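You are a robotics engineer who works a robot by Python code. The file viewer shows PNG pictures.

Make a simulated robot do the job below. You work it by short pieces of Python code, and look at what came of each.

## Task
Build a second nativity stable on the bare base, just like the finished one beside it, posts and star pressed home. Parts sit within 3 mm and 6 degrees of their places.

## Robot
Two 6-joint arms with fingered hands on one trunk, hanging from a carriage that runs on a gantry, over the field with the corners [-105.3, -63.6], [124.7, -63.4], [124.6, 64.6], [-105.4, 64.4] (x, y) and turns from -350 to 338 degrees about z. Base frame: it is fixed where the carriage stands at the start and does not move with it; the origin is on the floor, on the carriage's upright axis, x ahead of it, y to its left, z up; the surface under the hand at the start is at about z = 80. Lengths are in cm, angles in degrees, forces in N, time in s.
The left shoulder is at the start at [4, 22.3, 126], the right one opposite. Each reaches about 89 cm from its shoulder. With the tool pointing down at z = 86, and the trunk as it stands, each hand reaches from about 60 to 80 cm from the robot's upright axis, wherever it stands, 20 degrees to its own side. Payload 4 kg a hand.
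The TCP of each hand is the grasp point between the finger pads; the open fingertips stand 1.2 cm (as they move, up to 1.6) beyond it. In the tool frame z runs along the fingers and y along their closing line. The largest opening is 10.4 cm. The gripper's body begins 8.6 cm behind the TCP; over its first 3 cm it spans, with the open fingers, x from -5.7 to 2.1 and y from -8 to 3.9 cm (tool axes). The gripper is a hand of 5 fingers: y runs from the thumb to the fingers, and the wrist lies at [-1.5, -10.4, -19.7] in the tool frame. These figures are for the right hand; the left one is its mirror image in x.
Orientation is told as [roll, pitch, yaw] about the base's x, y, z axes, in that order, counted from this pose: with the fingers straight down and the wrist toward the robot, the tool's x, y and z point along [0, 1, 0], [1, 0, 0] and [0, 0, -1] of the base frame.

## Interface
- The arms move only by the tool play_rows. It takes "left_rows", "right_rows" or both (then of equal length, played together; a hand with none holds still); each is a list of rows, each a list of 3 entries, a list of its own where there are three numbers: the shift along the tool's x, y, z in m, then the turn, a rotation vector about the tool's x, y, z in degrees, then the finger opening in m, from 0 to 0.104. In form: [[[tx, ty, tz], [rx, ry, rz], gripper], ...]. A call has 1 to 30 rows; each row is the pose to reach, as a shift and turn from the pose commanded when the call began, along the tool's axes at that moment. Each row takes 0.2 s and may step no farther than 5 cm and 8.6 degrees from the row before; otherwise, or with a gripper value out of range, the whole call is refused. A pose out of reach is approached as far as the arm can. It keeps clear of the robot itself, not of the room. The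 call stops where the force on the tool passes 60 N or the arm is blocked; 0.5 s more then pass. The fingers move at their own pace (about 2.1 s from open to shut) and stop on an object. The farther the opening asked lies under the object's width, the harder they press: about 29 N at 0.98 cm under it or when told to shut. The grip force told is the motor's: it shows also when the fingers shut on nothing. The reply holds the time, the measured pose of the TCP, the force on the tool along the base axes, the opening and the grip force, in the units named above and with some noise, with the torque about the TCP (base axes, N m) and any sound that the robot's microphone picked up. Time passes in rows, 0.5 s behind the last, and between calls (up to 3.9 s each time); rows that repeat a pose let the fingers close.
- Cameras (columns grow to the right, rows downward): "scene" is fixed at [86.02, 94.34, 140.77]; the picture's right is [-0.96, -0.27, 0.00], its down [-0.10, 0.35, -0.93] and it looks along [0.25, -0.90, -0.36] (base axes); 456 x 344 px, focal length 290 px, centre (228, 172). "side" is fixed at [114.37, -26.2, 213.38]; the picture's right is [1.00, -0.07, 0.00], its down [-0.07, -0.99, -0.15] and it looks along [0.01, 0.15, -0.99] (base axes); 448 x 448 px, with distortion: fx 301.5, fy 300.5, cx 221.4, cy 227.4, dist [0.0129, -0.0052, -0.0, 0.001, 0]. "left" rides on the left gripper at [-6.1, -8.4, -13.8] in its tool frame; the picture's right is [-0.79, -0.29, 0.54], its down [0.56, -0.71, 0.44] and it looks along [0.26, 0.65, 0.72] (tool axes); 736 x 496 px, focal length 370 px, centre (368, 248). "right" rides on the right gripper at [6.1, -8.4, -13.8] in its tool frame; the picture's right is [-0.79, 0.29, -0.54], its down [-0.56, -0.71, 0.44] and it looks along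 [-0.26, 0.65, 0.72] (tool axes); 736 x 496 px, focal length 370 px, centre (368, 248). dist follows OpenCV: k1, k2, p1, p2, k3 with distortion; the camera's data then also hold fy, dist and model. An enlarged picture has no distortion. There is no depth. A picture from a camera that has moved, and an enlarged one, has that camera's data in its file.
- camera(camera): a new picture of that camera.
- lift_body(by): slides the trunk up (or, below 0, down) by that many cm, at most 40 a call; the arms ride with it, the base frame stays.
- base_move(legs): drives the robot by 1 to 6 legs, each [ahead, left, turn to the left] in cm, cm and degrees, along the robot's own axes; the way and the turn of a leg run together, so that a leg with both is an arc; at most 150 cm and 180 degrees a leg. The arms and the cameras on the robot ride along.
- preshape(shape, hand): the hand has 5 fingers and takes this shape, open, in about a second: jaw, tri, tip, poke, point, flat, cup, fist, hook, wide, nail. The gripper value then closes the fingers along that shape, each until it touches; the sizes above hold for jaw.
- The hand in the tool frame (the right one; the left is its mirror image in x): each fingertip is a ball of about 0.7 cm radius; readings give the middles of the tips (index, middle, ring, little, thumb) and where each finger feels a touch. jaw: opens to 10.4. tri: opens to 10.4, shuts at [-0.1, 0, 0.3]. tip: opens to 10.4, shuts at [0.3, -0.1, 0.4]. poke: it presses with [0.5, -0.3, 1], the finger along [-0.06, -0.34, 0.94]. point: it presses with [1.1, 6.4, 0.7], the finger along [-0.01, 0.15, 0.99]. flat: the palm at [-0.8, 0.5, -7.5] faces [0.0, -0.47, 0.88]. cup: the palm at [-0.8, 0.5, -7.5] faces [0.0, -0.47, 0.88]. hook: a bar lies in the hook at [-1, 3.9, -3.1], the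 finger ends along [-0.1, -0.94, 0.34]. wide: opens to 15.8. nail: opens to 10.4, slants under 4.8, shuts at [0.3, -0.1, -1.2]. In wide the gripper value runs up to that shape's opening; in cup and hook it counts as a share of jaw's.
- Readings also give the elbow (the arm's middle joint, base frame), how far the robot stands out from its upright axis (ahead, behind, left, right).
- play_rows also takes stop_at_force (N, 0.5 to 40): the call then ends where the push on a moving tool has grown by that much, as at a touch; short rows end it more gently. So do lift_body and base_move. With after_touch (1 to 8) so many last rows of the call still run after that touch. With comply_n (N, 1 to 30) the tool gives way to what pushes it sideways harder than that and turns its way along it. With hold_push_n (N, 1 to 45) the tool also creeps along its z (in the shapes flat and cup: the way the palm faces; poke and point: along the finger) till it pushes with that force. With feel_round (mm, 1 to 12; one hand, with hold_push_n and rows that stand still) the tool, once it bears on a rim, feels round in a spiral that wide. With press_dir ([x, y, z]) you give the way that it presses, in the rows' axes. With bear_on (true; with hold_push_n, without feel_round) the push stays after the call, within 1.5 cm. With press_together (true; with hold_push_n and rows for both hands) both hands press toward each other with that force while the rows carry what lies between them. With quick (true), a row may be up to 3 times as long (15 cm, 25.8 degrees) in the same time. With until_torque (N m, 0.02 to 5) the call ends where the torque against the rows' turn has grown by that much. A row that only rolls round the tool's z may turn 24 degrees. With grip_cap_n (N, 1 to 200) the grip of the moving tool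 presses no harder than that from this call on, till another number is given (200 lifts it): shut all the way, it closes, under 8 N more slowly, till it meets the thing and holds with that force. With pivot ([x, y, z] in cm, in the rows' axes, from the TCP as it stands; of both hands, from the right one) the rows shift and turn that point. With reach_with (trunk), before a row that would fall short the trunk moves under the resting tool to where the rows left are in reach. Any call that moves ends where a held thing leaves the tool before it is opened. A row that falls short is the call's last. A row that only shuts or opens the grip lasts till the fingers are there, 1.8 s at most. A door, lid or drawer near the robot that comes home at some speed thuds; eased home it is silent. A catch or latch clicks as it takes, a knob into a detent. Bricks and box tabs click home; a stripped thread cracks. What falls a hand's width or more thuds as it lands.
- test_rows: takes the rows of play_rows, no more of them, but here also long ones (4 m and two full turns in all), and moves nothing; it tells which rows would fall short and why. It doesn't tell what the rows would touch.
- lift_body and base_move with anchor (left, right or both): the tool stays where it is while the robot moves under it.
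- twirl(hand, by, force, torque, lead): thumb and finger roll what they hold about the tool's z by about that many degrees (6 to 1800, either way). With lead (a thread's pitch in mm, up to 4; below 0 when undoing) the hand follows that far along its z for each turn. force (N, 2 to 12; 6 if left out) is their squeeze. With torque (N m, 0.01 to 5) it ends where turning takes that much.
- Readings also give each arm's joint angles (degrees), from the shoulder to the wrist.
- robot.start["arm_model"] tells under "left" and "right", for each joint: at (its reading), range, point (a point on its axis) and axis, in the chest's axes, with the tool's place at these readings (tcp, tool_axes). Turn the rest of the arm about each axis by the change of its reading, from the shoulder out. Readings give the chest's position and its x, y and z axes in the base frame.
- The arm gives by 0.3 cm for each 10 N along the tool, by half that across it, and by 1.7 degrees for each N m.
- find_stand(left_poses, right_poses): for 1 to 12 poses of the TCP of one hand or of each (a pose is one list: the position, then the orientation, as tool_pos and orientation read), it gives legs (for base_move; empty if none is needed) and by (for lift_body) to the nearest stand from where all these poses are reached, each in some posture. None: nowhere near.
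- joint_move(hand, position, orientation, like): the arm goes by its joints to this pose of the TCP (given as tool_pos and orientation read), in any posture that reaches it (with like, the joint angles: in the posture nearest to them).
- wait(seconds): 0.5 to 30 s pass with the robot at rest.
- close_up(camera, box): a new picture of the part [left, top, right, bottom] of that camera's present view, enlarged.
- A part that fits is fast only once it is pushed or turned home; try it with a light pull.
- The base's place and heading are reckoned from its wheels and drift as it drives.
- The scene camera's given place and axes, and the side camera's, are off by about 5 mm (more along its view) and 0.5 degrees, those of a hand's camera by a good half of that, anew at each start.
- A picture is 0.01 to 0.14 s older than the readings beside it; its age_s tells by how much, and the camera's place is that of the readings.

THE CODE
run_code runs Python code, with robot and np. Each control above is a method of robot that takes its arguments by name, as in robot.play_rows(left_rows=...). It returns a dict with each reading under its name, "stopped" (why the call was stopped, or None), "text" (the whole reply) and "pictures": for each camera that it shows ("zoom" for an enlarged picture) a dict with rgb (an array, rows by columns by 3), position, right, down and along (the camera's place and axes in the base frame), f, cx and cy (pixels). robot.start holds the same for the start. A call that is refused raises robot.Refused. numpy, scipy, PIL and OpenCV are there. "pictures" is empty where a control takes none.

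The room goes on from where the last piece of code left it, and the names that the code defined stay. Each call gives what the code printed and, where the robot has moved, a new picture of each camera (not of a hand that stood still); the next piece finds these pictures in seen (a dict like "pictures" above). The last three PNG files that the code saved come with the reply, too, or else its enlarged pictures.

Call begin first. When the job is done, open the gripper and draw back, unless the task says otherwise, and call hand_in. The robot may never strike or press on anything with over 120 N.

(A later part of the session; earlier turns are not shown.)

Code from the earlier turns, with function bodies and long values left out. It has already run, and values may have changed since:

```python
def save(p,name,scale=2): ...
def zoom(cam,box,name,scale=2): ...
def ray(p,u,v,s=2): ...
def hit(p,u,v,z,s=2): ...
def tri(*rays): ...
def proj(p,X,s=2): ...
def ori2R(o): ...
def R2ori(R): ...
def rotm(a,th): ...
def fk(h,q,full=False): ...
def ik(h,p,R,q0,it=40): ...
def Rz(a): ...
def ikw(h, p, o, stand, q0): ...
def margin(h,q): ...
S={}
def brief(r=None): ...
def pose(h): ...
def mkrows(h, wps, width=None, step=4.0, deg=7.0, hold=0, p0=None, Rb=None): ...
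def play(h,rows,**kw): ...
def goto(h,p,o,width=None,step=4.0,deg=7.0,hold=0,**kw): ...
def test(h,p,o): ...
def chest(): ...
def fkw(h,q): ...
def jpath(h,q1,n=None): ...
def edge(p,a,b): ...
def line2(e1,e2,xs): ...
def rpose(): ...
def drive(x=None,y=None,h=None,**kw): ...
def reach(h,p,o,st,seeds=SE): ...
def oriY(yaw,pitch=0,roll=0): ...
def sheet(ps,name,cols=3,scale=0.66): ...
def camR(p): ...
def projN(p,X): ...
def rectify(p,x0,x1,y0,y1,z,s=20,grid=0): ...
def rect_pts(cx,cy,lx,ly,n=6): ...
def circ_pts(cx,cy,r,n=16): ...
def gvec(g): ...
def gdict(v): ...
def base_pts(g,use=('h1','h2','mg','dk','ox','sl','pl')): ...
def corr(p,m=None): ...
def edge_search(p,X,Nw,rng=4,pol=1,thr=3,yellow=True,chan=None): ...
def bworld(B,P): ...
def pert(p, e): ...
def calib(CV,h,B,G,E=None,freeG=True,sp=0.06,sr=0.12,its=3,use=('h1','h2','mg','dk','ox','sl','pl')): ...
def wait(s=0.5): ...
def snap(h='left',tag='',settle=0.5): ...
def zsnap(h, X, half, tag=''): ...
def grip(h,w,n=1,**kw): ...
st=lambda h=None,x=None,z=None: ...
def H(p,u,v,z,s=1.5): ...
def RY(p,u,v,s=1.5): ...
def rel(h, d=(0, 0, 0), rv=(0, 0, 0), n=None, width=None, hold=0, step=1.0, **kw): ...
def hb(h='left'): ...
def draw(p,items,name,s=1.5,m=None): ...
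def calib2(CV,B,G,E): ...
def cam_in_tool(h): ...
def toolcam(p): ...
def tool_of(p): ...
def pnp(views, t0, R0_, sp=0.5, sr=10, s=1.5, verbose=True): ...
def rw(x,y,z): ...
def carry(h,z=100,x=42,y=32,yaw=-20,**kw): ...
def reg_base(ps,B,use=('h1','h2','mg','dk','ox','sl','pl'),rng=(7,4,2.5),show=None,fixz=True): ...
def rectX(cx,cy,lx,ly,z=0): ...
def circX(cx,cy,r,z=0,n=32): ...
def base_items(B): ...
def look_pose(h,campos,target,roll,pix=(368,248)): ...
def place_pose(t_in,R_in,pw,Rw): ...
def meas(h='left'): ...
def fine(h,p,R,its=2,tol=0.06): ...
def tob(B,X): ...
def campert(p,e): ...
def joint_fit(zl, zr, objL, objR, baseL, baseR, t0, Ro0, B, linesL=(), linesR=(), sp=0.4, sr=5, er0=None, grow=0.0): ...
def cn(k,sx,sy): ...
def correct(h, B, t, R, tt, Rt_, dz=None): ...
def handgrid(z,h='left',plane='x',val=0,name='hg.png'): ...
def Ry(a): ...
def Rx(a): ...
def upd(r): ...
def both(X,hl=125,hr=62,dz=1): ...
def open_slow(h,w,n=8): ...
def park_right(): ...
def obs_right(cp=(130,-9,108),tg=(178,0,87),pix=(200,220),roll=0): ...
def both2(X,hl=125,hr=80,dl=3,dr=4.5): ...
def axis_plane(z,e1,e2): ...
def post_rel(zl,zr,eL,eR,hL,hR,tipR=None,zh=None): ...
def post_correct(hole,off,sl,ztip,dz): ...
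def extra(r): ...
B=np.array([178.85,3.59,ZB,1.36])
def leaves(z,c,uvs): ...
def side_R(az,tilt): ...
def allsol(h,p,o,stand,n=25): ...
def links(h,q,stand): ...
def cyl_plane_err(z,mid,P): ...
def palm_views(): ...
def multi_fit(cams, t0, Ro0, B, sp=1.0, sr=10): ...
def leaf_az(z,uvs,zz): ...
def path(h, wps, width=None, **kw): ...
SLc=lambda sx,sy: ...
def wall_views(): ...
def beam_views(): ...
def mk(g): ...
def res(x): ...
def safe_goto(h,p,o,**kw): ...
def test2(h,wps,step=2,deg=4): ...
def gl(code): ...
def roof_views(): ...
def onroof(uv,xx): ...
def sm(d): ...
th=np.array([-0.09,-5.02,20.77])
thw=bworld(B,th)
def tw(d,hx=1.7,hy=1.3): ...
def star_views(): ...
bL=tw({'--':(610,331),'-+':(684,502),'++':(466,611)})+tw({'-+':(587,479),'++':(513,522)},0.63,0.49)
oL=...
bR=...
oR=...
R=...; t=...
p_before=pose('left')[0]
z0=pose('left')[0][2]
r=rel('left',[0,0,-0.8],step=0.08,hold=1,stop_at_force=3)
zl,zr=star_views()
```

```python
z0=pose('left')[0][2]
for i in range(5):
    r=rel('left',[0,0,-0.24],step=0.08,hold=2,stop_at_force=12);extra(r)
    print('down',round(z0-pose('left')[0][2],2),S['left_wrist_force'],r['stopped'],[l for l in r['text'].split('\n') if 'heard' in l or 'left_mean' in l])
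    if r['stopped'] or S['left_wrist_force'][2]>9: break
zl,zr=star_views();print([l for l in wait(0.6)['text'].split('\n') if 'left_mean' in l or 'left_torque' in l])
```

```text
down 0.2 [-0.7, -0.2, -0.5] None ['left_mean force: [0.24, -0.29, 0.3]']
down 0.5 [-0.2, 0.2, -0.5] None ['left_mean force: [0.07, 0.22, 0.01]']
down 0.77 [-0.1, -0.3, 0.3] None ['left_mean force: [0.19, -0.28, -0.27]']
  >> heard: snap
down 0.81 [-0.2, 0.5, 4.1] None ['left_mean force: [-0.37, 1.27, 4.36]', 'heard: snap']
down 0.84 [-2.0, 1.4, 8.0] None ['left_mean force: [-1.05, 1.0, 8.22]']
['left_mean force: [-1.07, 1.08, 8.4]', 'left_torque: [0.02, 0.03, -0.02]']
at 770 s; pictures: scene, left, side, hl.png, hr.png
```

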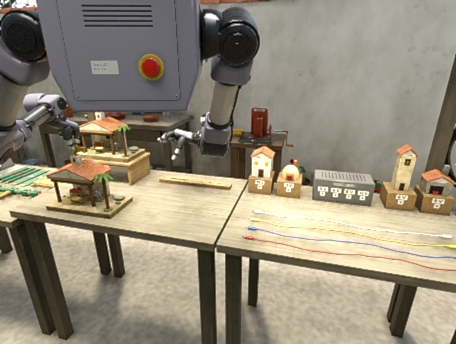

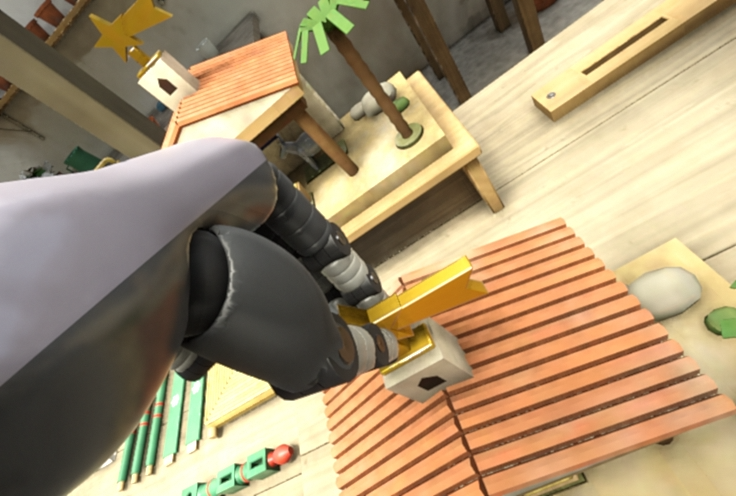

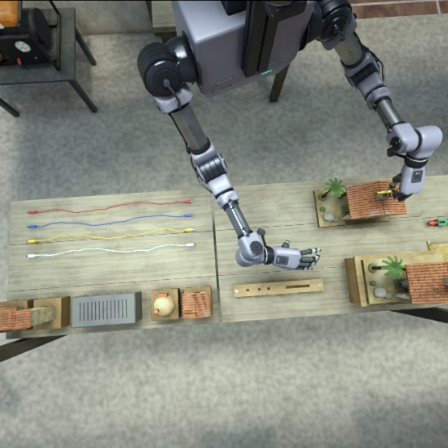

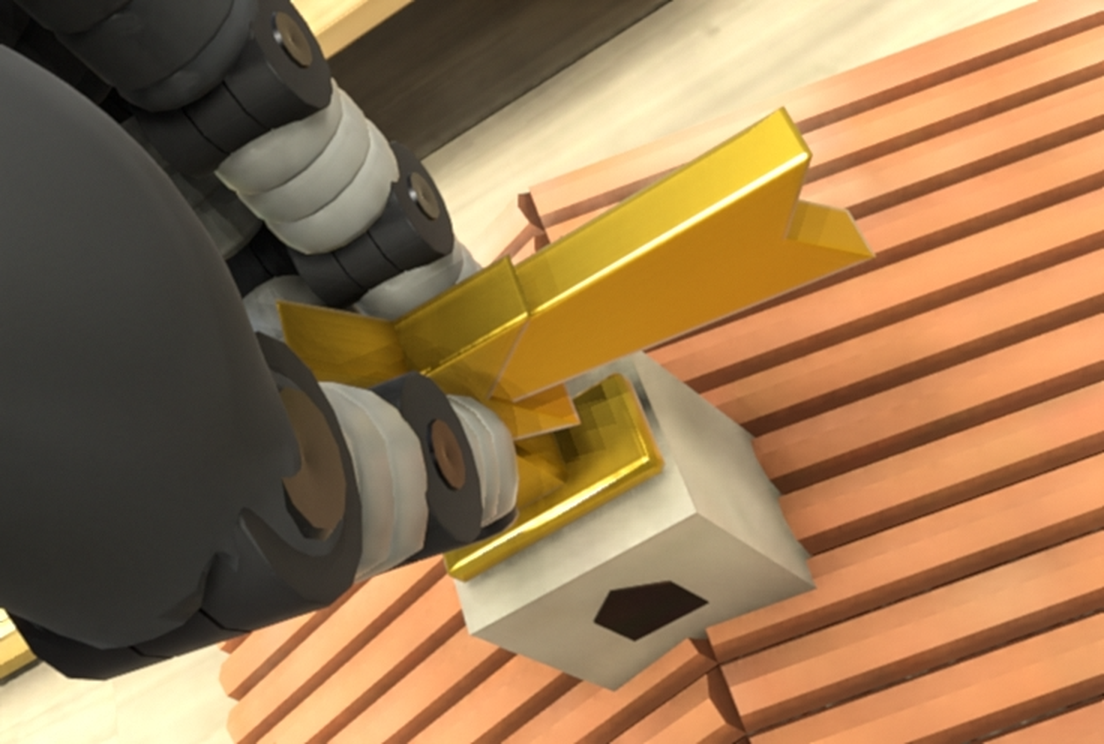

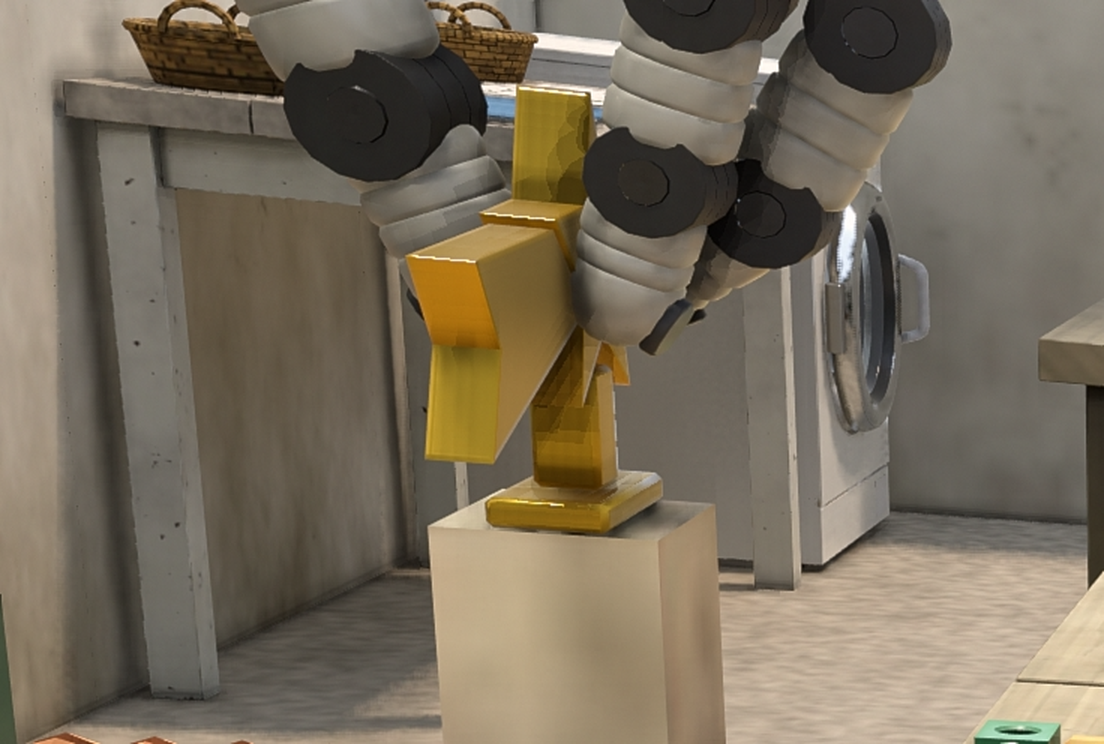

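```python
for i in range(7):
    r=rel('left',[0.01,-0.01,0.12 if i<2 else 0.05],hold=3)
    fm=[l for l in r['text'].split('\n') if 'left_mean' in l];fz=S['left_mean force'][2];print(pose('left')[0],fm);extra(r)
    if fz<-1.6: break
snap('right',settle=0);zr=zsnap('right',thw+[-1,0,2],66,'hr')
```

```text
[178.8   -1.47 106.4 ] ['left_mean force: [-1.33, 1.78, 6.59]']
[178.8   -1.47 106.41] ['left_mean force: [-1.02, 1.63, 5.46]']
[178.8   -1.47 106.41] ['left_mean force: [-1.11, 2.03, 5.03]']
[178.79  -1.46 106.43] ['left_mean force: [-0.75, 1.12, 2.61]']
[178.79  -1.46 106.43] ['left_mean force: [-0.49, 1.03, 3.03]']
[178.79  -1.46 106.43] ['left_mean force: [-1.12, 0.93, 3.41]']
[178.79  -1.44 106.45] ['left_mean force: [-0.19, 0.62, 0.9]']
at 776 s; pictures: scene, side, hr.png
```

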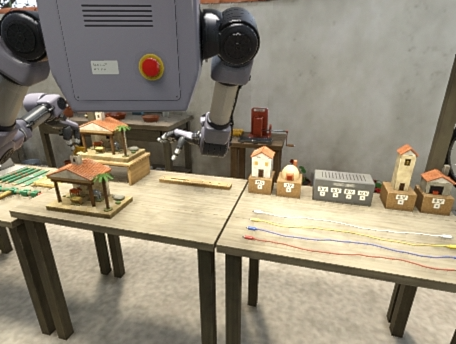

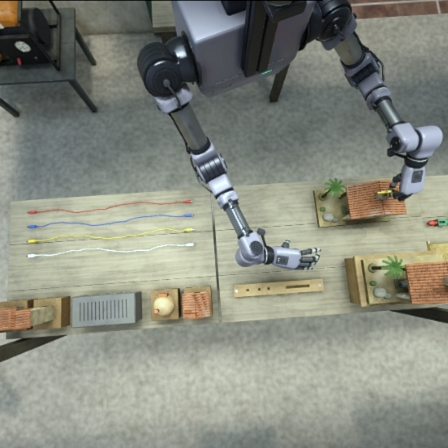

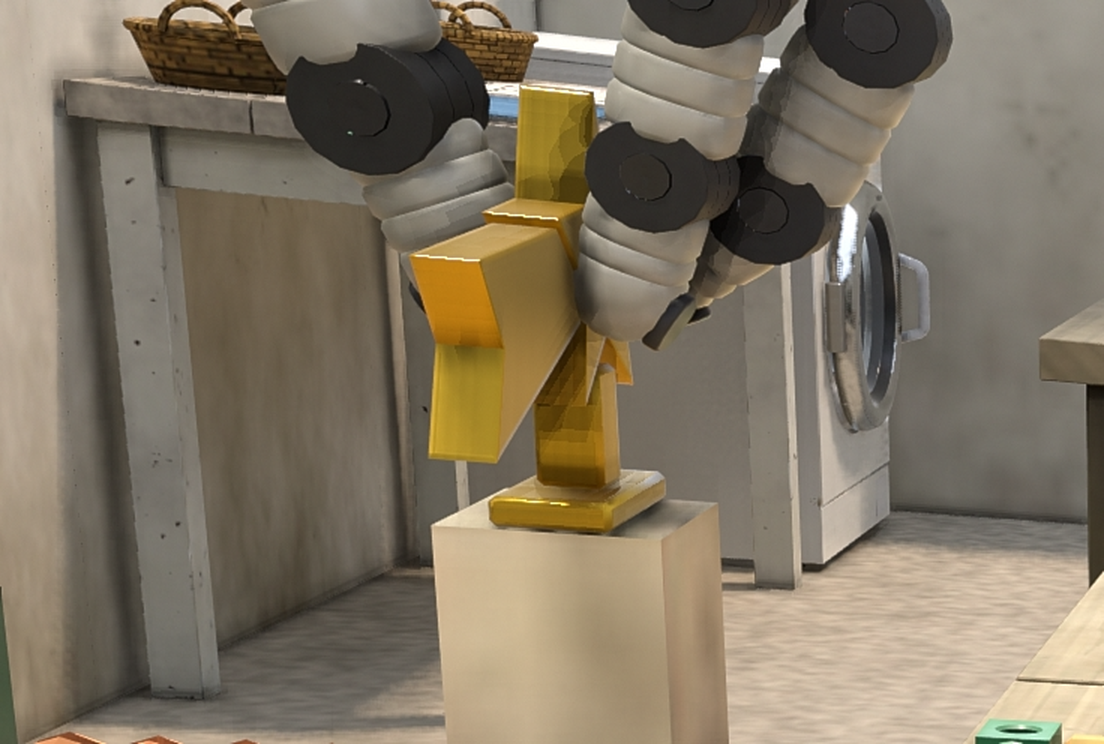

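```python
for i in range(5):
    r=rel('left',[0,0,0.05],hold=3)
    fz=S['left_mean force'][2];print(pose('left')[0],S['left_mean force']);extra(r)
    if fz<-1.4: break
snap('right',settle=0);zr=zsnap('right',thw+[-1,0,2],66,'hr')
```

```text
[178.81  -1.46 106.45] [-2.01, 1.51, 1.25]
[178.82  -1.44 106.46] [-1.84, 0.58, 0.78]
[178.86  -1.34 106.56] [-0.61, 0.1, -1.86]
at 779 s; pictures: scene, side, hr.png
```

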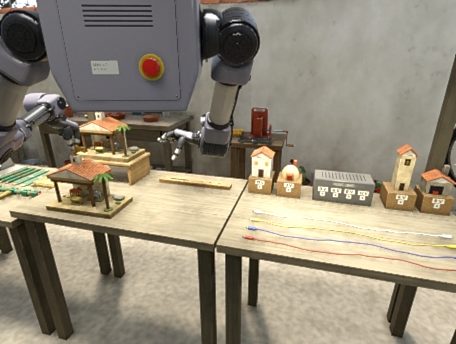

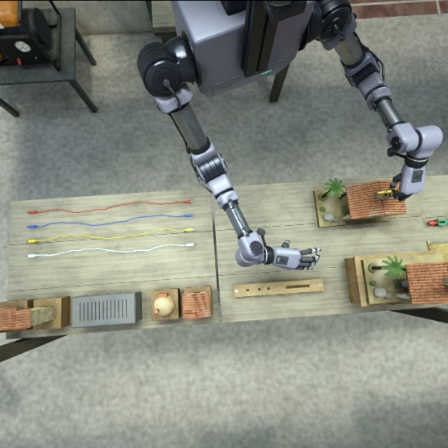

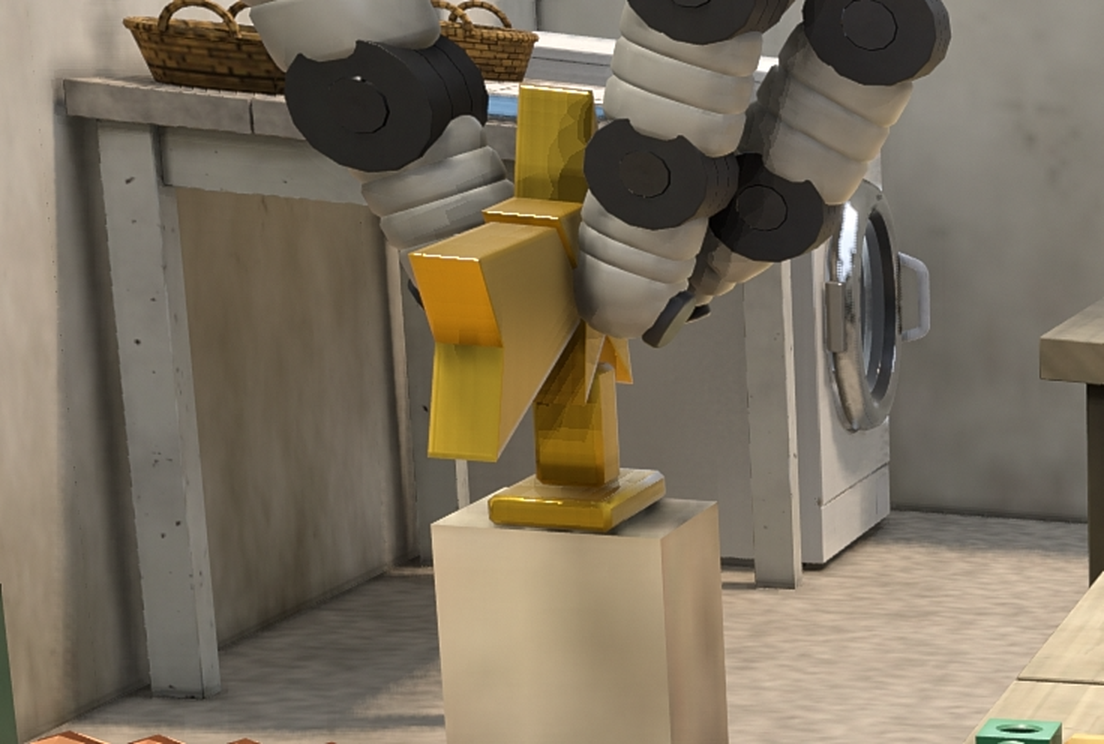

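```python
r=rel('left',[0,0,-0.05],hold=1)
r=open_slow('left',0.04);extra(r)
r=rel('left',[0,0,6],step=0.8,stop_at_force=3);brief()
r=safe_goto('left',[184,6,117],[0,-20,-88.6],step=2);brief()
snap();z1=zsnap('left',[179,-1.5,99],260,'a');z2=zsnap('left',[188,-33,108],130,'b')
snap('right',settle=0);z3=zsnap('right',[181,-15,100],230,'c')
```

```text
t 786.7 robot [123.2, 34.36, -72.0] chest [123.23, 34.47, 145.61] stopped None
left [178.93, -1.52, 112.51] [0.1, -3.0, -87.4] F [-0.4, 0.0, 0.2] w 3.99 g 0.0 q [7.4, 44.6, 0.0, 111.9, 48.0, -72.6, 1.1]
right [145.34, -19.0, 103.29] [36.9, -32.2, -32.6] F [-0.1, 1.1, 0.2] w 10.38 g 0.0 q [25.6, -9.4, 0.0, 69.4, 65.5, -67.7, -47.5]
Traceback (most recent call last):
  File "code207", line 4, in <module>
    r=safe_goto('left',[184,6,117],[0,-20,-88.6],step=2);brief()
  File "code175", line 3, in safe_goto
    if 'every row is in reach' not in t: raise RuntimeError('SKIP %s %s %s'%(p,o,t[:200]))
                                         ^^^^^^^^^^^^^^^^^^^^^^^^^^^^^^^^^^^^^^^^^^^^^^^^^
RuntimeError: SKIP [184, 6, 117] [0, -20, -88.6] left hand would fall short: row 1 (row 1: the arm can't take that pose from this posture; short by 5.4 cm and 9.0 degrees; the last pose is in reach with the trunk moved by 10.0 cm; with reach_with th
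at 787 s; pictures: scene, left, side
```

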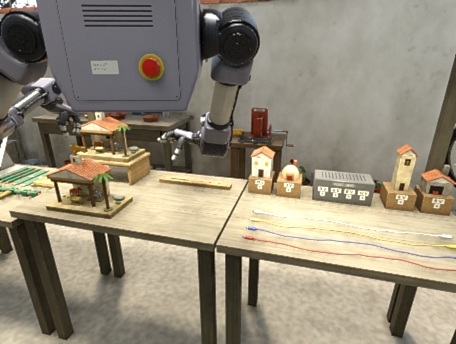

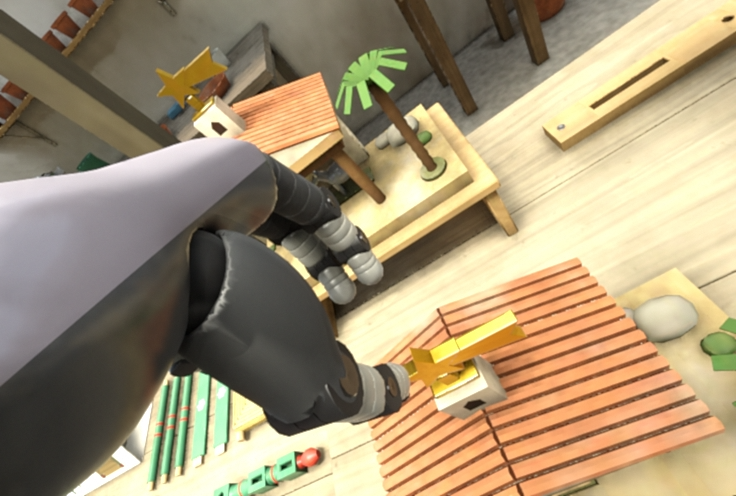

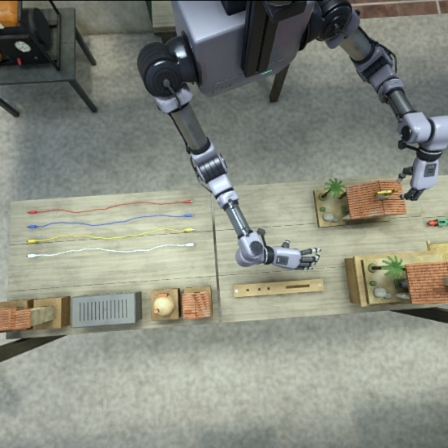

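```python
r=safe_goto('left',[181,-2,117],[0,-8,-88.6],step=2)
r=safe_goto('left',[186,-3,117],[0,-20,-88.6],step=2);brief()
snap('right');z3=zsnap('right',[181,-15,100],230,'c');zs=zoom('scene',[40,100,160,225],'hs');zt=zoom('side',[300,160,448,318],'ht')
```

```text
t 788.8 robot [123.2, 34.36, -72.0] chest [123.23, 34.48, 145.61] stopped None
left [186.17, -2.89, 117.22] [0.1, -20.4, -88.8] F [-0.7, -1.3, -1.1] w 3.99 g 0.1 q [0.6, 62.9, 0.0, 104.6, 68.5, -40.0, -5.5]
right [145.34, -18.99, 103.28] [36.9, -32.2, -32.6] F [-1.0, 1.0, -0.4] w 10.38 g 0.0 q [25.6, -9.4, 0.0, 69.4, 65.5, -67.7, -47.5]
at 789 s; pictures: scene, left, side, c.png, hs.png, ht.png
```

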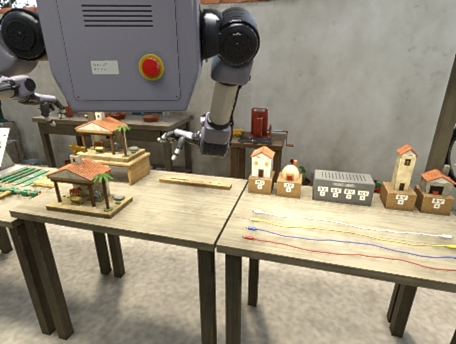

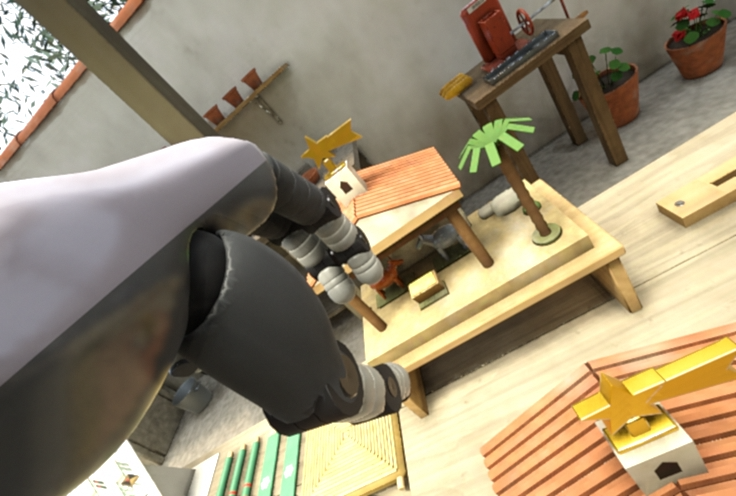

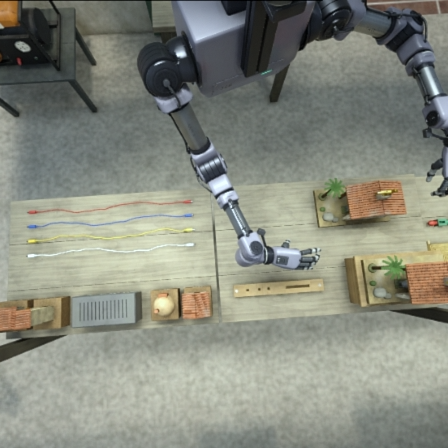

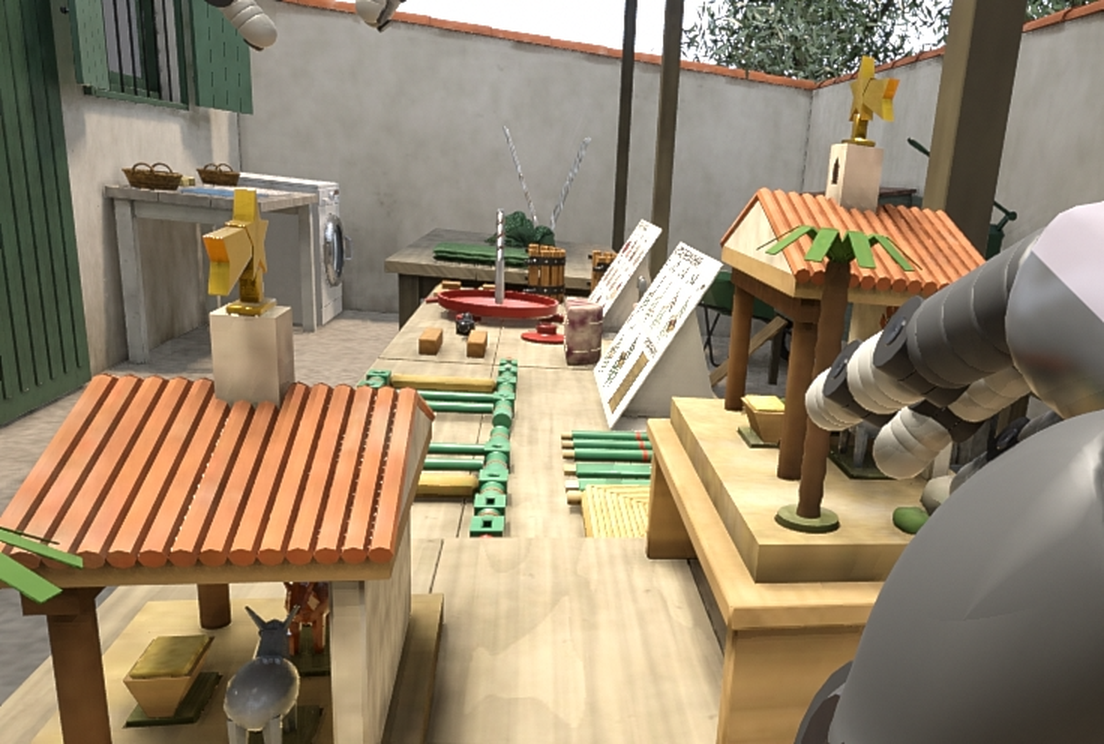

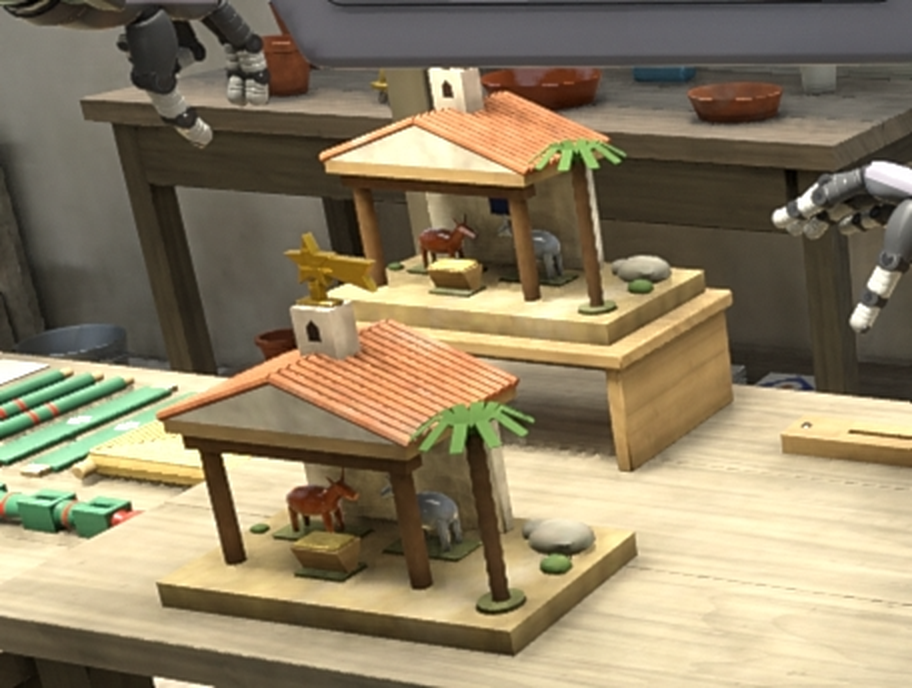

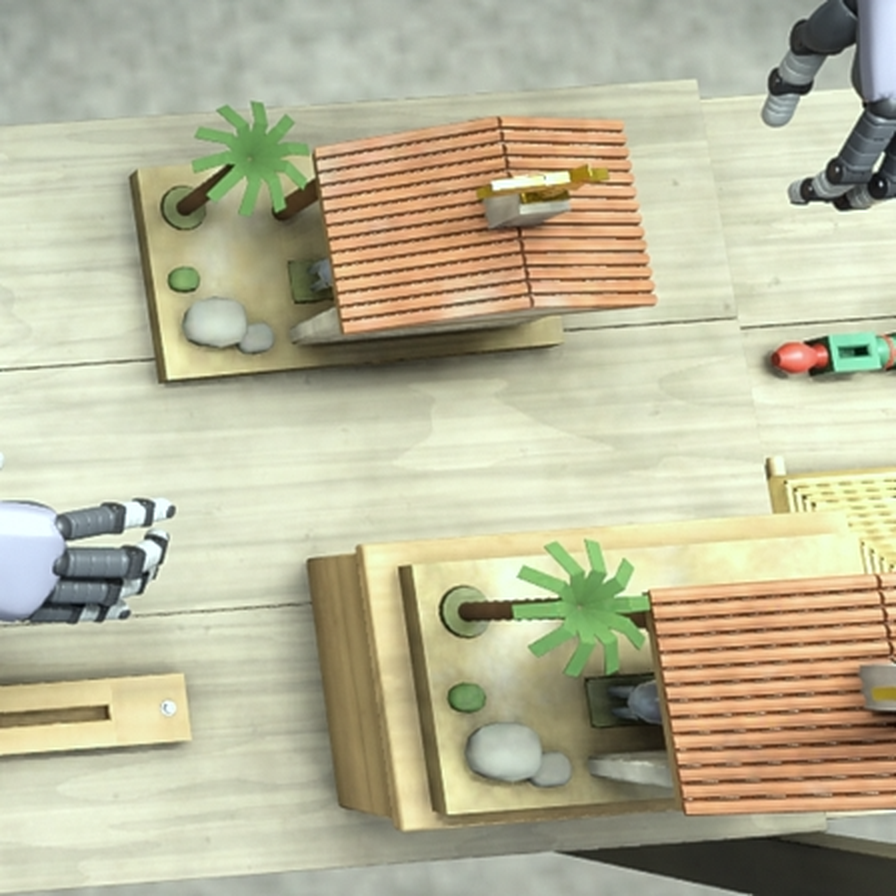

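```python
r=park_right();brief()
snap('right');z1=zsnap('right',bworld(B,np.array([-8,-4,2.])),100,'a');z2=zsnap('right',[180,-32,97],62,'b')
snap();z3=zsnap('left',[186,-31,98],130,'c')
```

```text
t 790.5 robot [123.2, 34.36, -72.0] chest [123.23, 34.47, 145.61] stopped None
left [186.14, -2.9, 117.19] [0.0, -20.3, -88.7] F [0.8, -0.2, -1.0] w 3.99 g 0.1 q [0.6, 62.8, 0.0, 104.6, 68.4, -40.0, -5.4]
right [132.05, -12.93, 107.98] [28.0, -20.0, -37.2] F [-1.0, -0.7, -0.2] w 10.38 g 0.0 q [5.9, -5.8, 0.0, 113.6, 46.2, -82.3, -21.5]
at 791 s; pictures: scene, right, side, a.png, b.png, c.png
```

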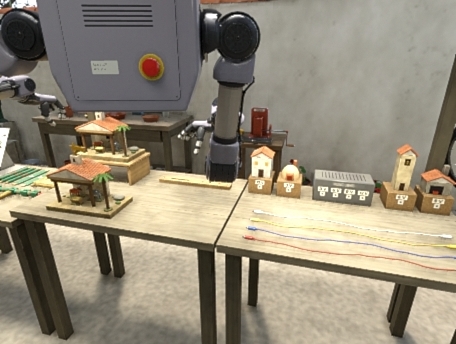

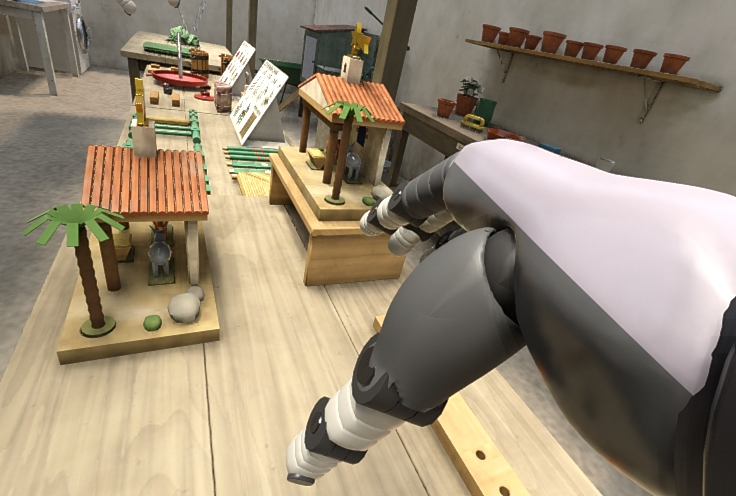

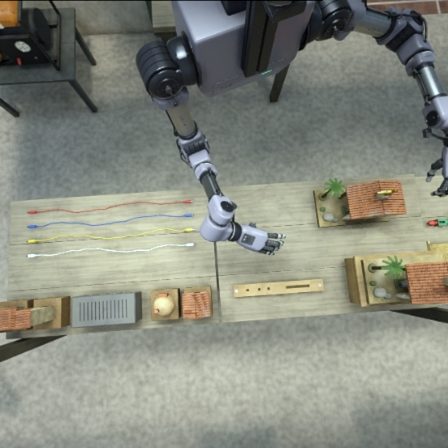

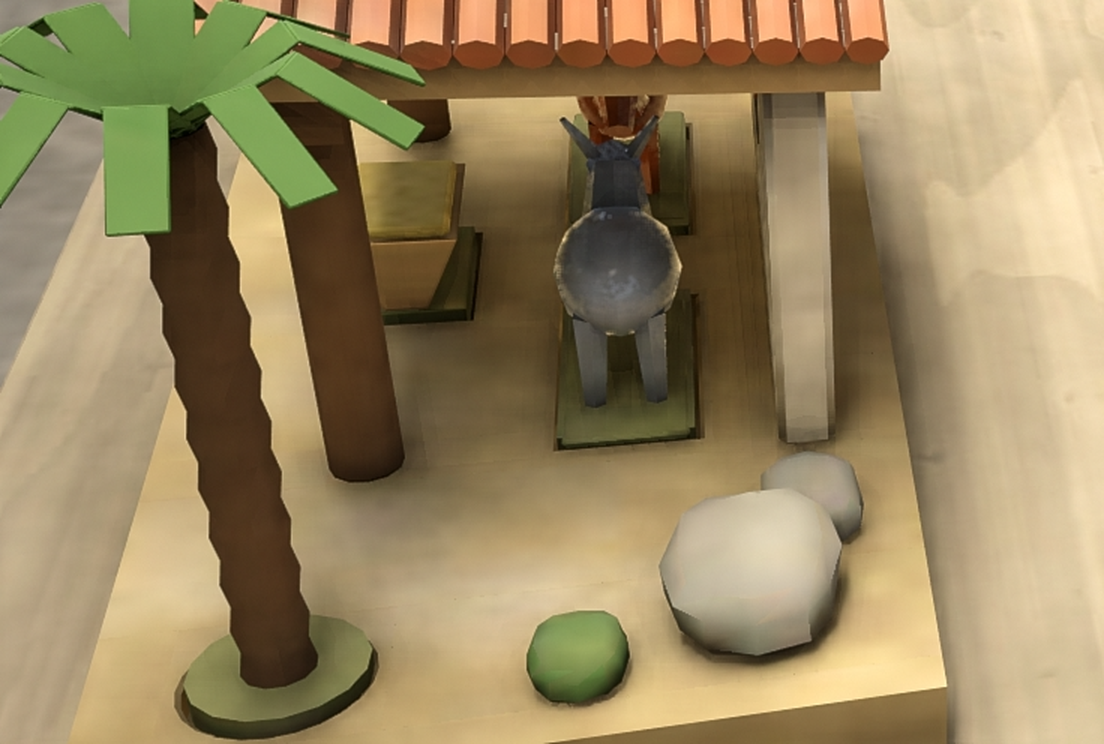

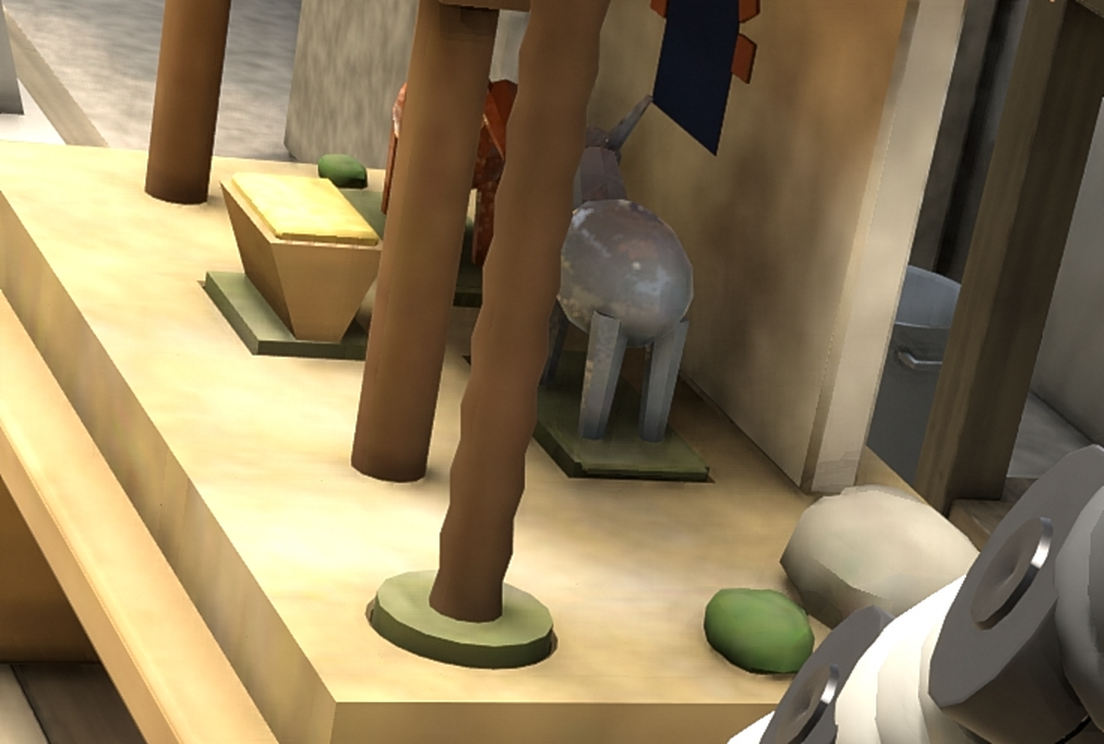

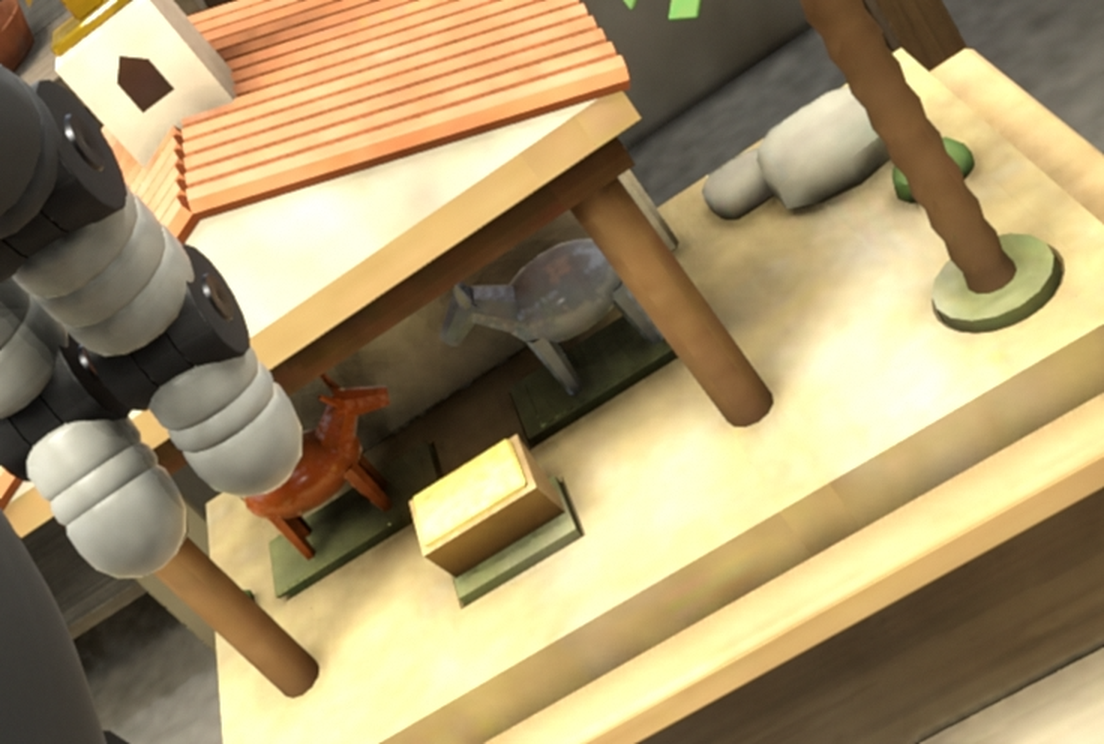

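```python
r=safe_goto('left',[178,-4,119],[0,0,-88.6],step=2)
r=safe_goto('left',rw(50,30,118),[0,0,rpose()[2]-10],step=2,width=0.10)
r=drive(h=-105);wait(2);brief()
zs=zoom('scene',[40,100,160,225],'hs');zt=zoom('side',[300,160,448,318],'ht')
print(S.get('stops so far'))
```

```text
drive -> [ 123.25   34.47 -104.88] None
t 798.5 robot [123.18, 34.16, -105.0] chest [123.23, 34.47, 145.61] stopped None
left [139.43, -21.47, 117.9] [-0.2, 0.3, -115.2] F [-0.4, 0.2, 0.5] w 9.6 g 0.0 q [18.9, 14.8, 0.0, 124.4, 21.1, -104.8, 2.2]
right [105.02, -10.19, 107.99] [28.2, -19.9, -69.8] F [0.0, -0.1, -1.1] w 10.38 g 0.0 q [6.1, -5.7, 0.0, 113.4, 46.4, -82.4, -21.6]
7
at 799 s; pictures: scene, right, left, side, hs.png, ht.png
```

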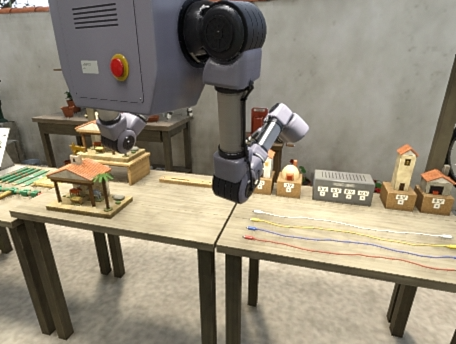

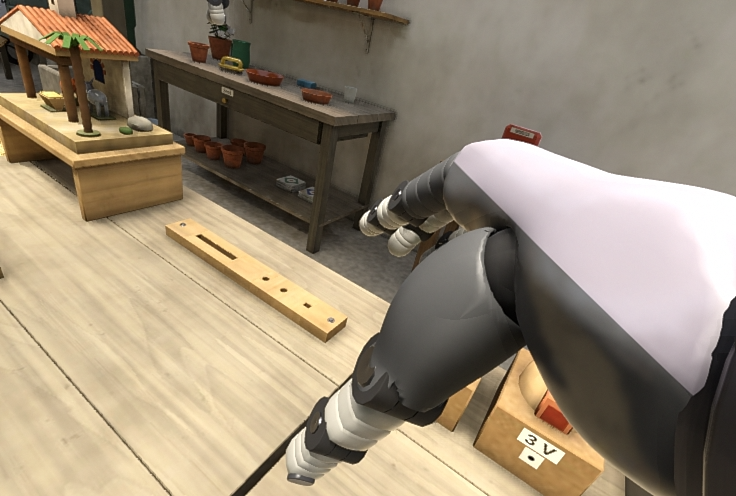

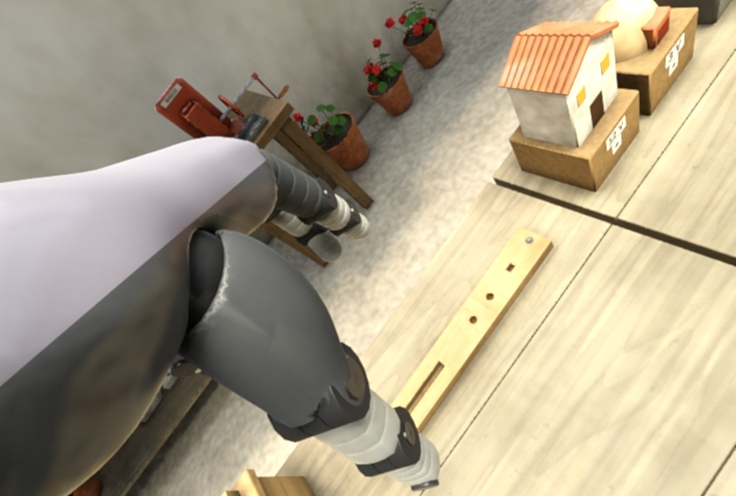

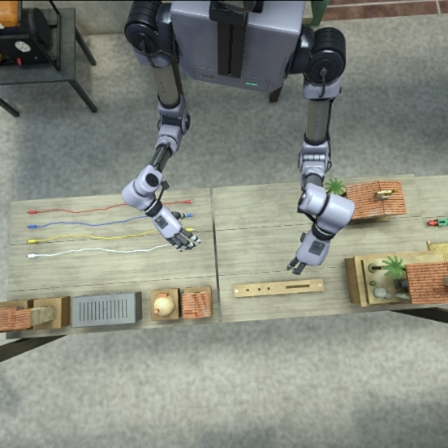

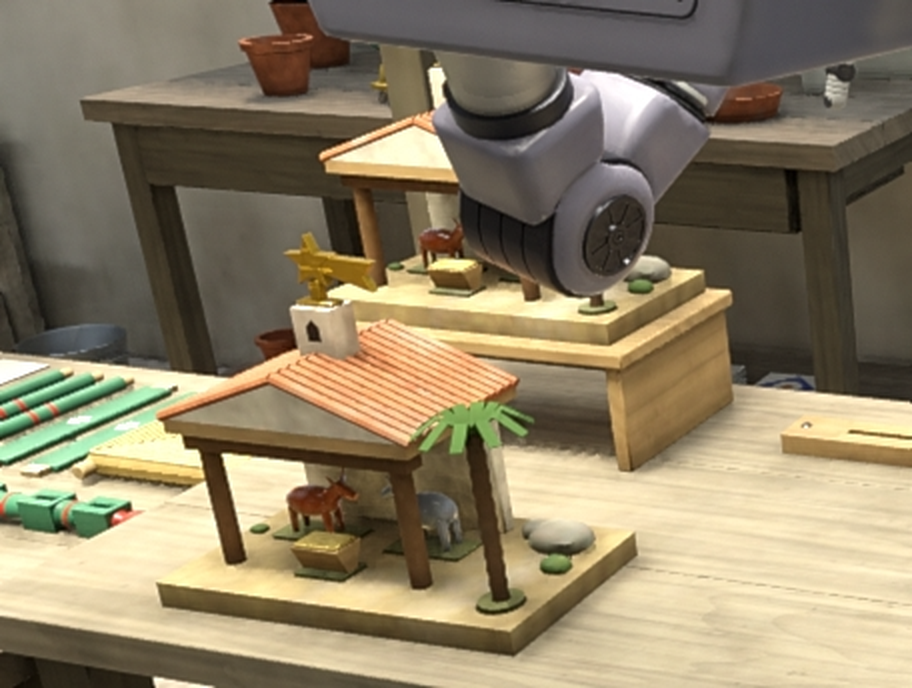

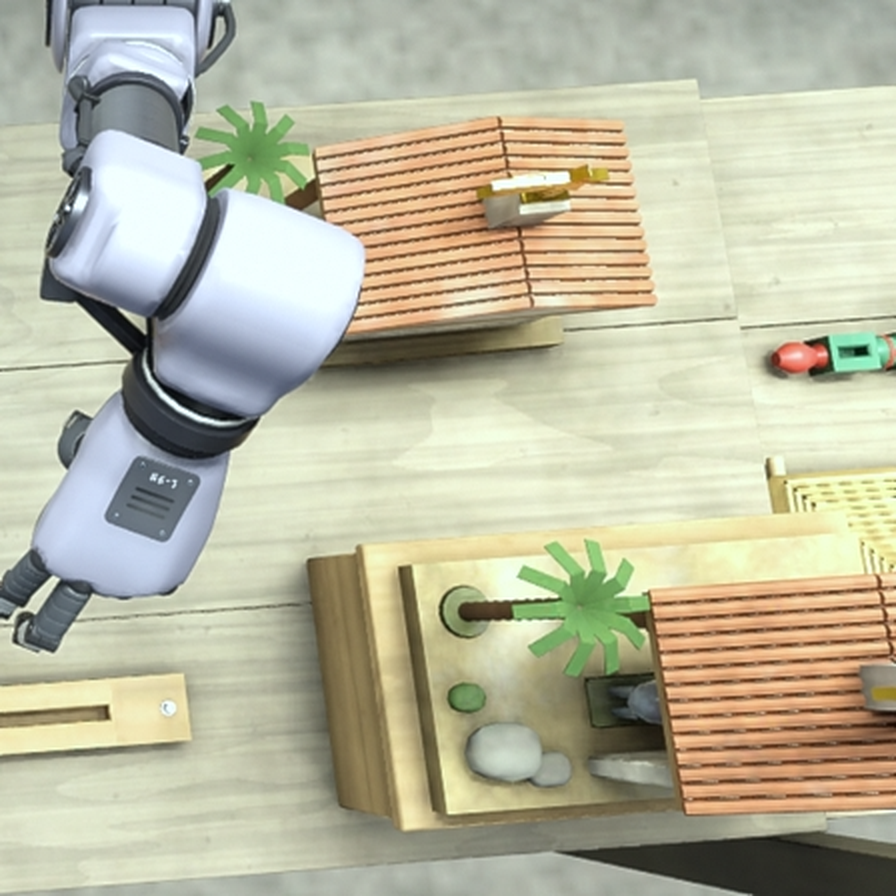

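Request:
hand_in()

```text
Handed in.
```

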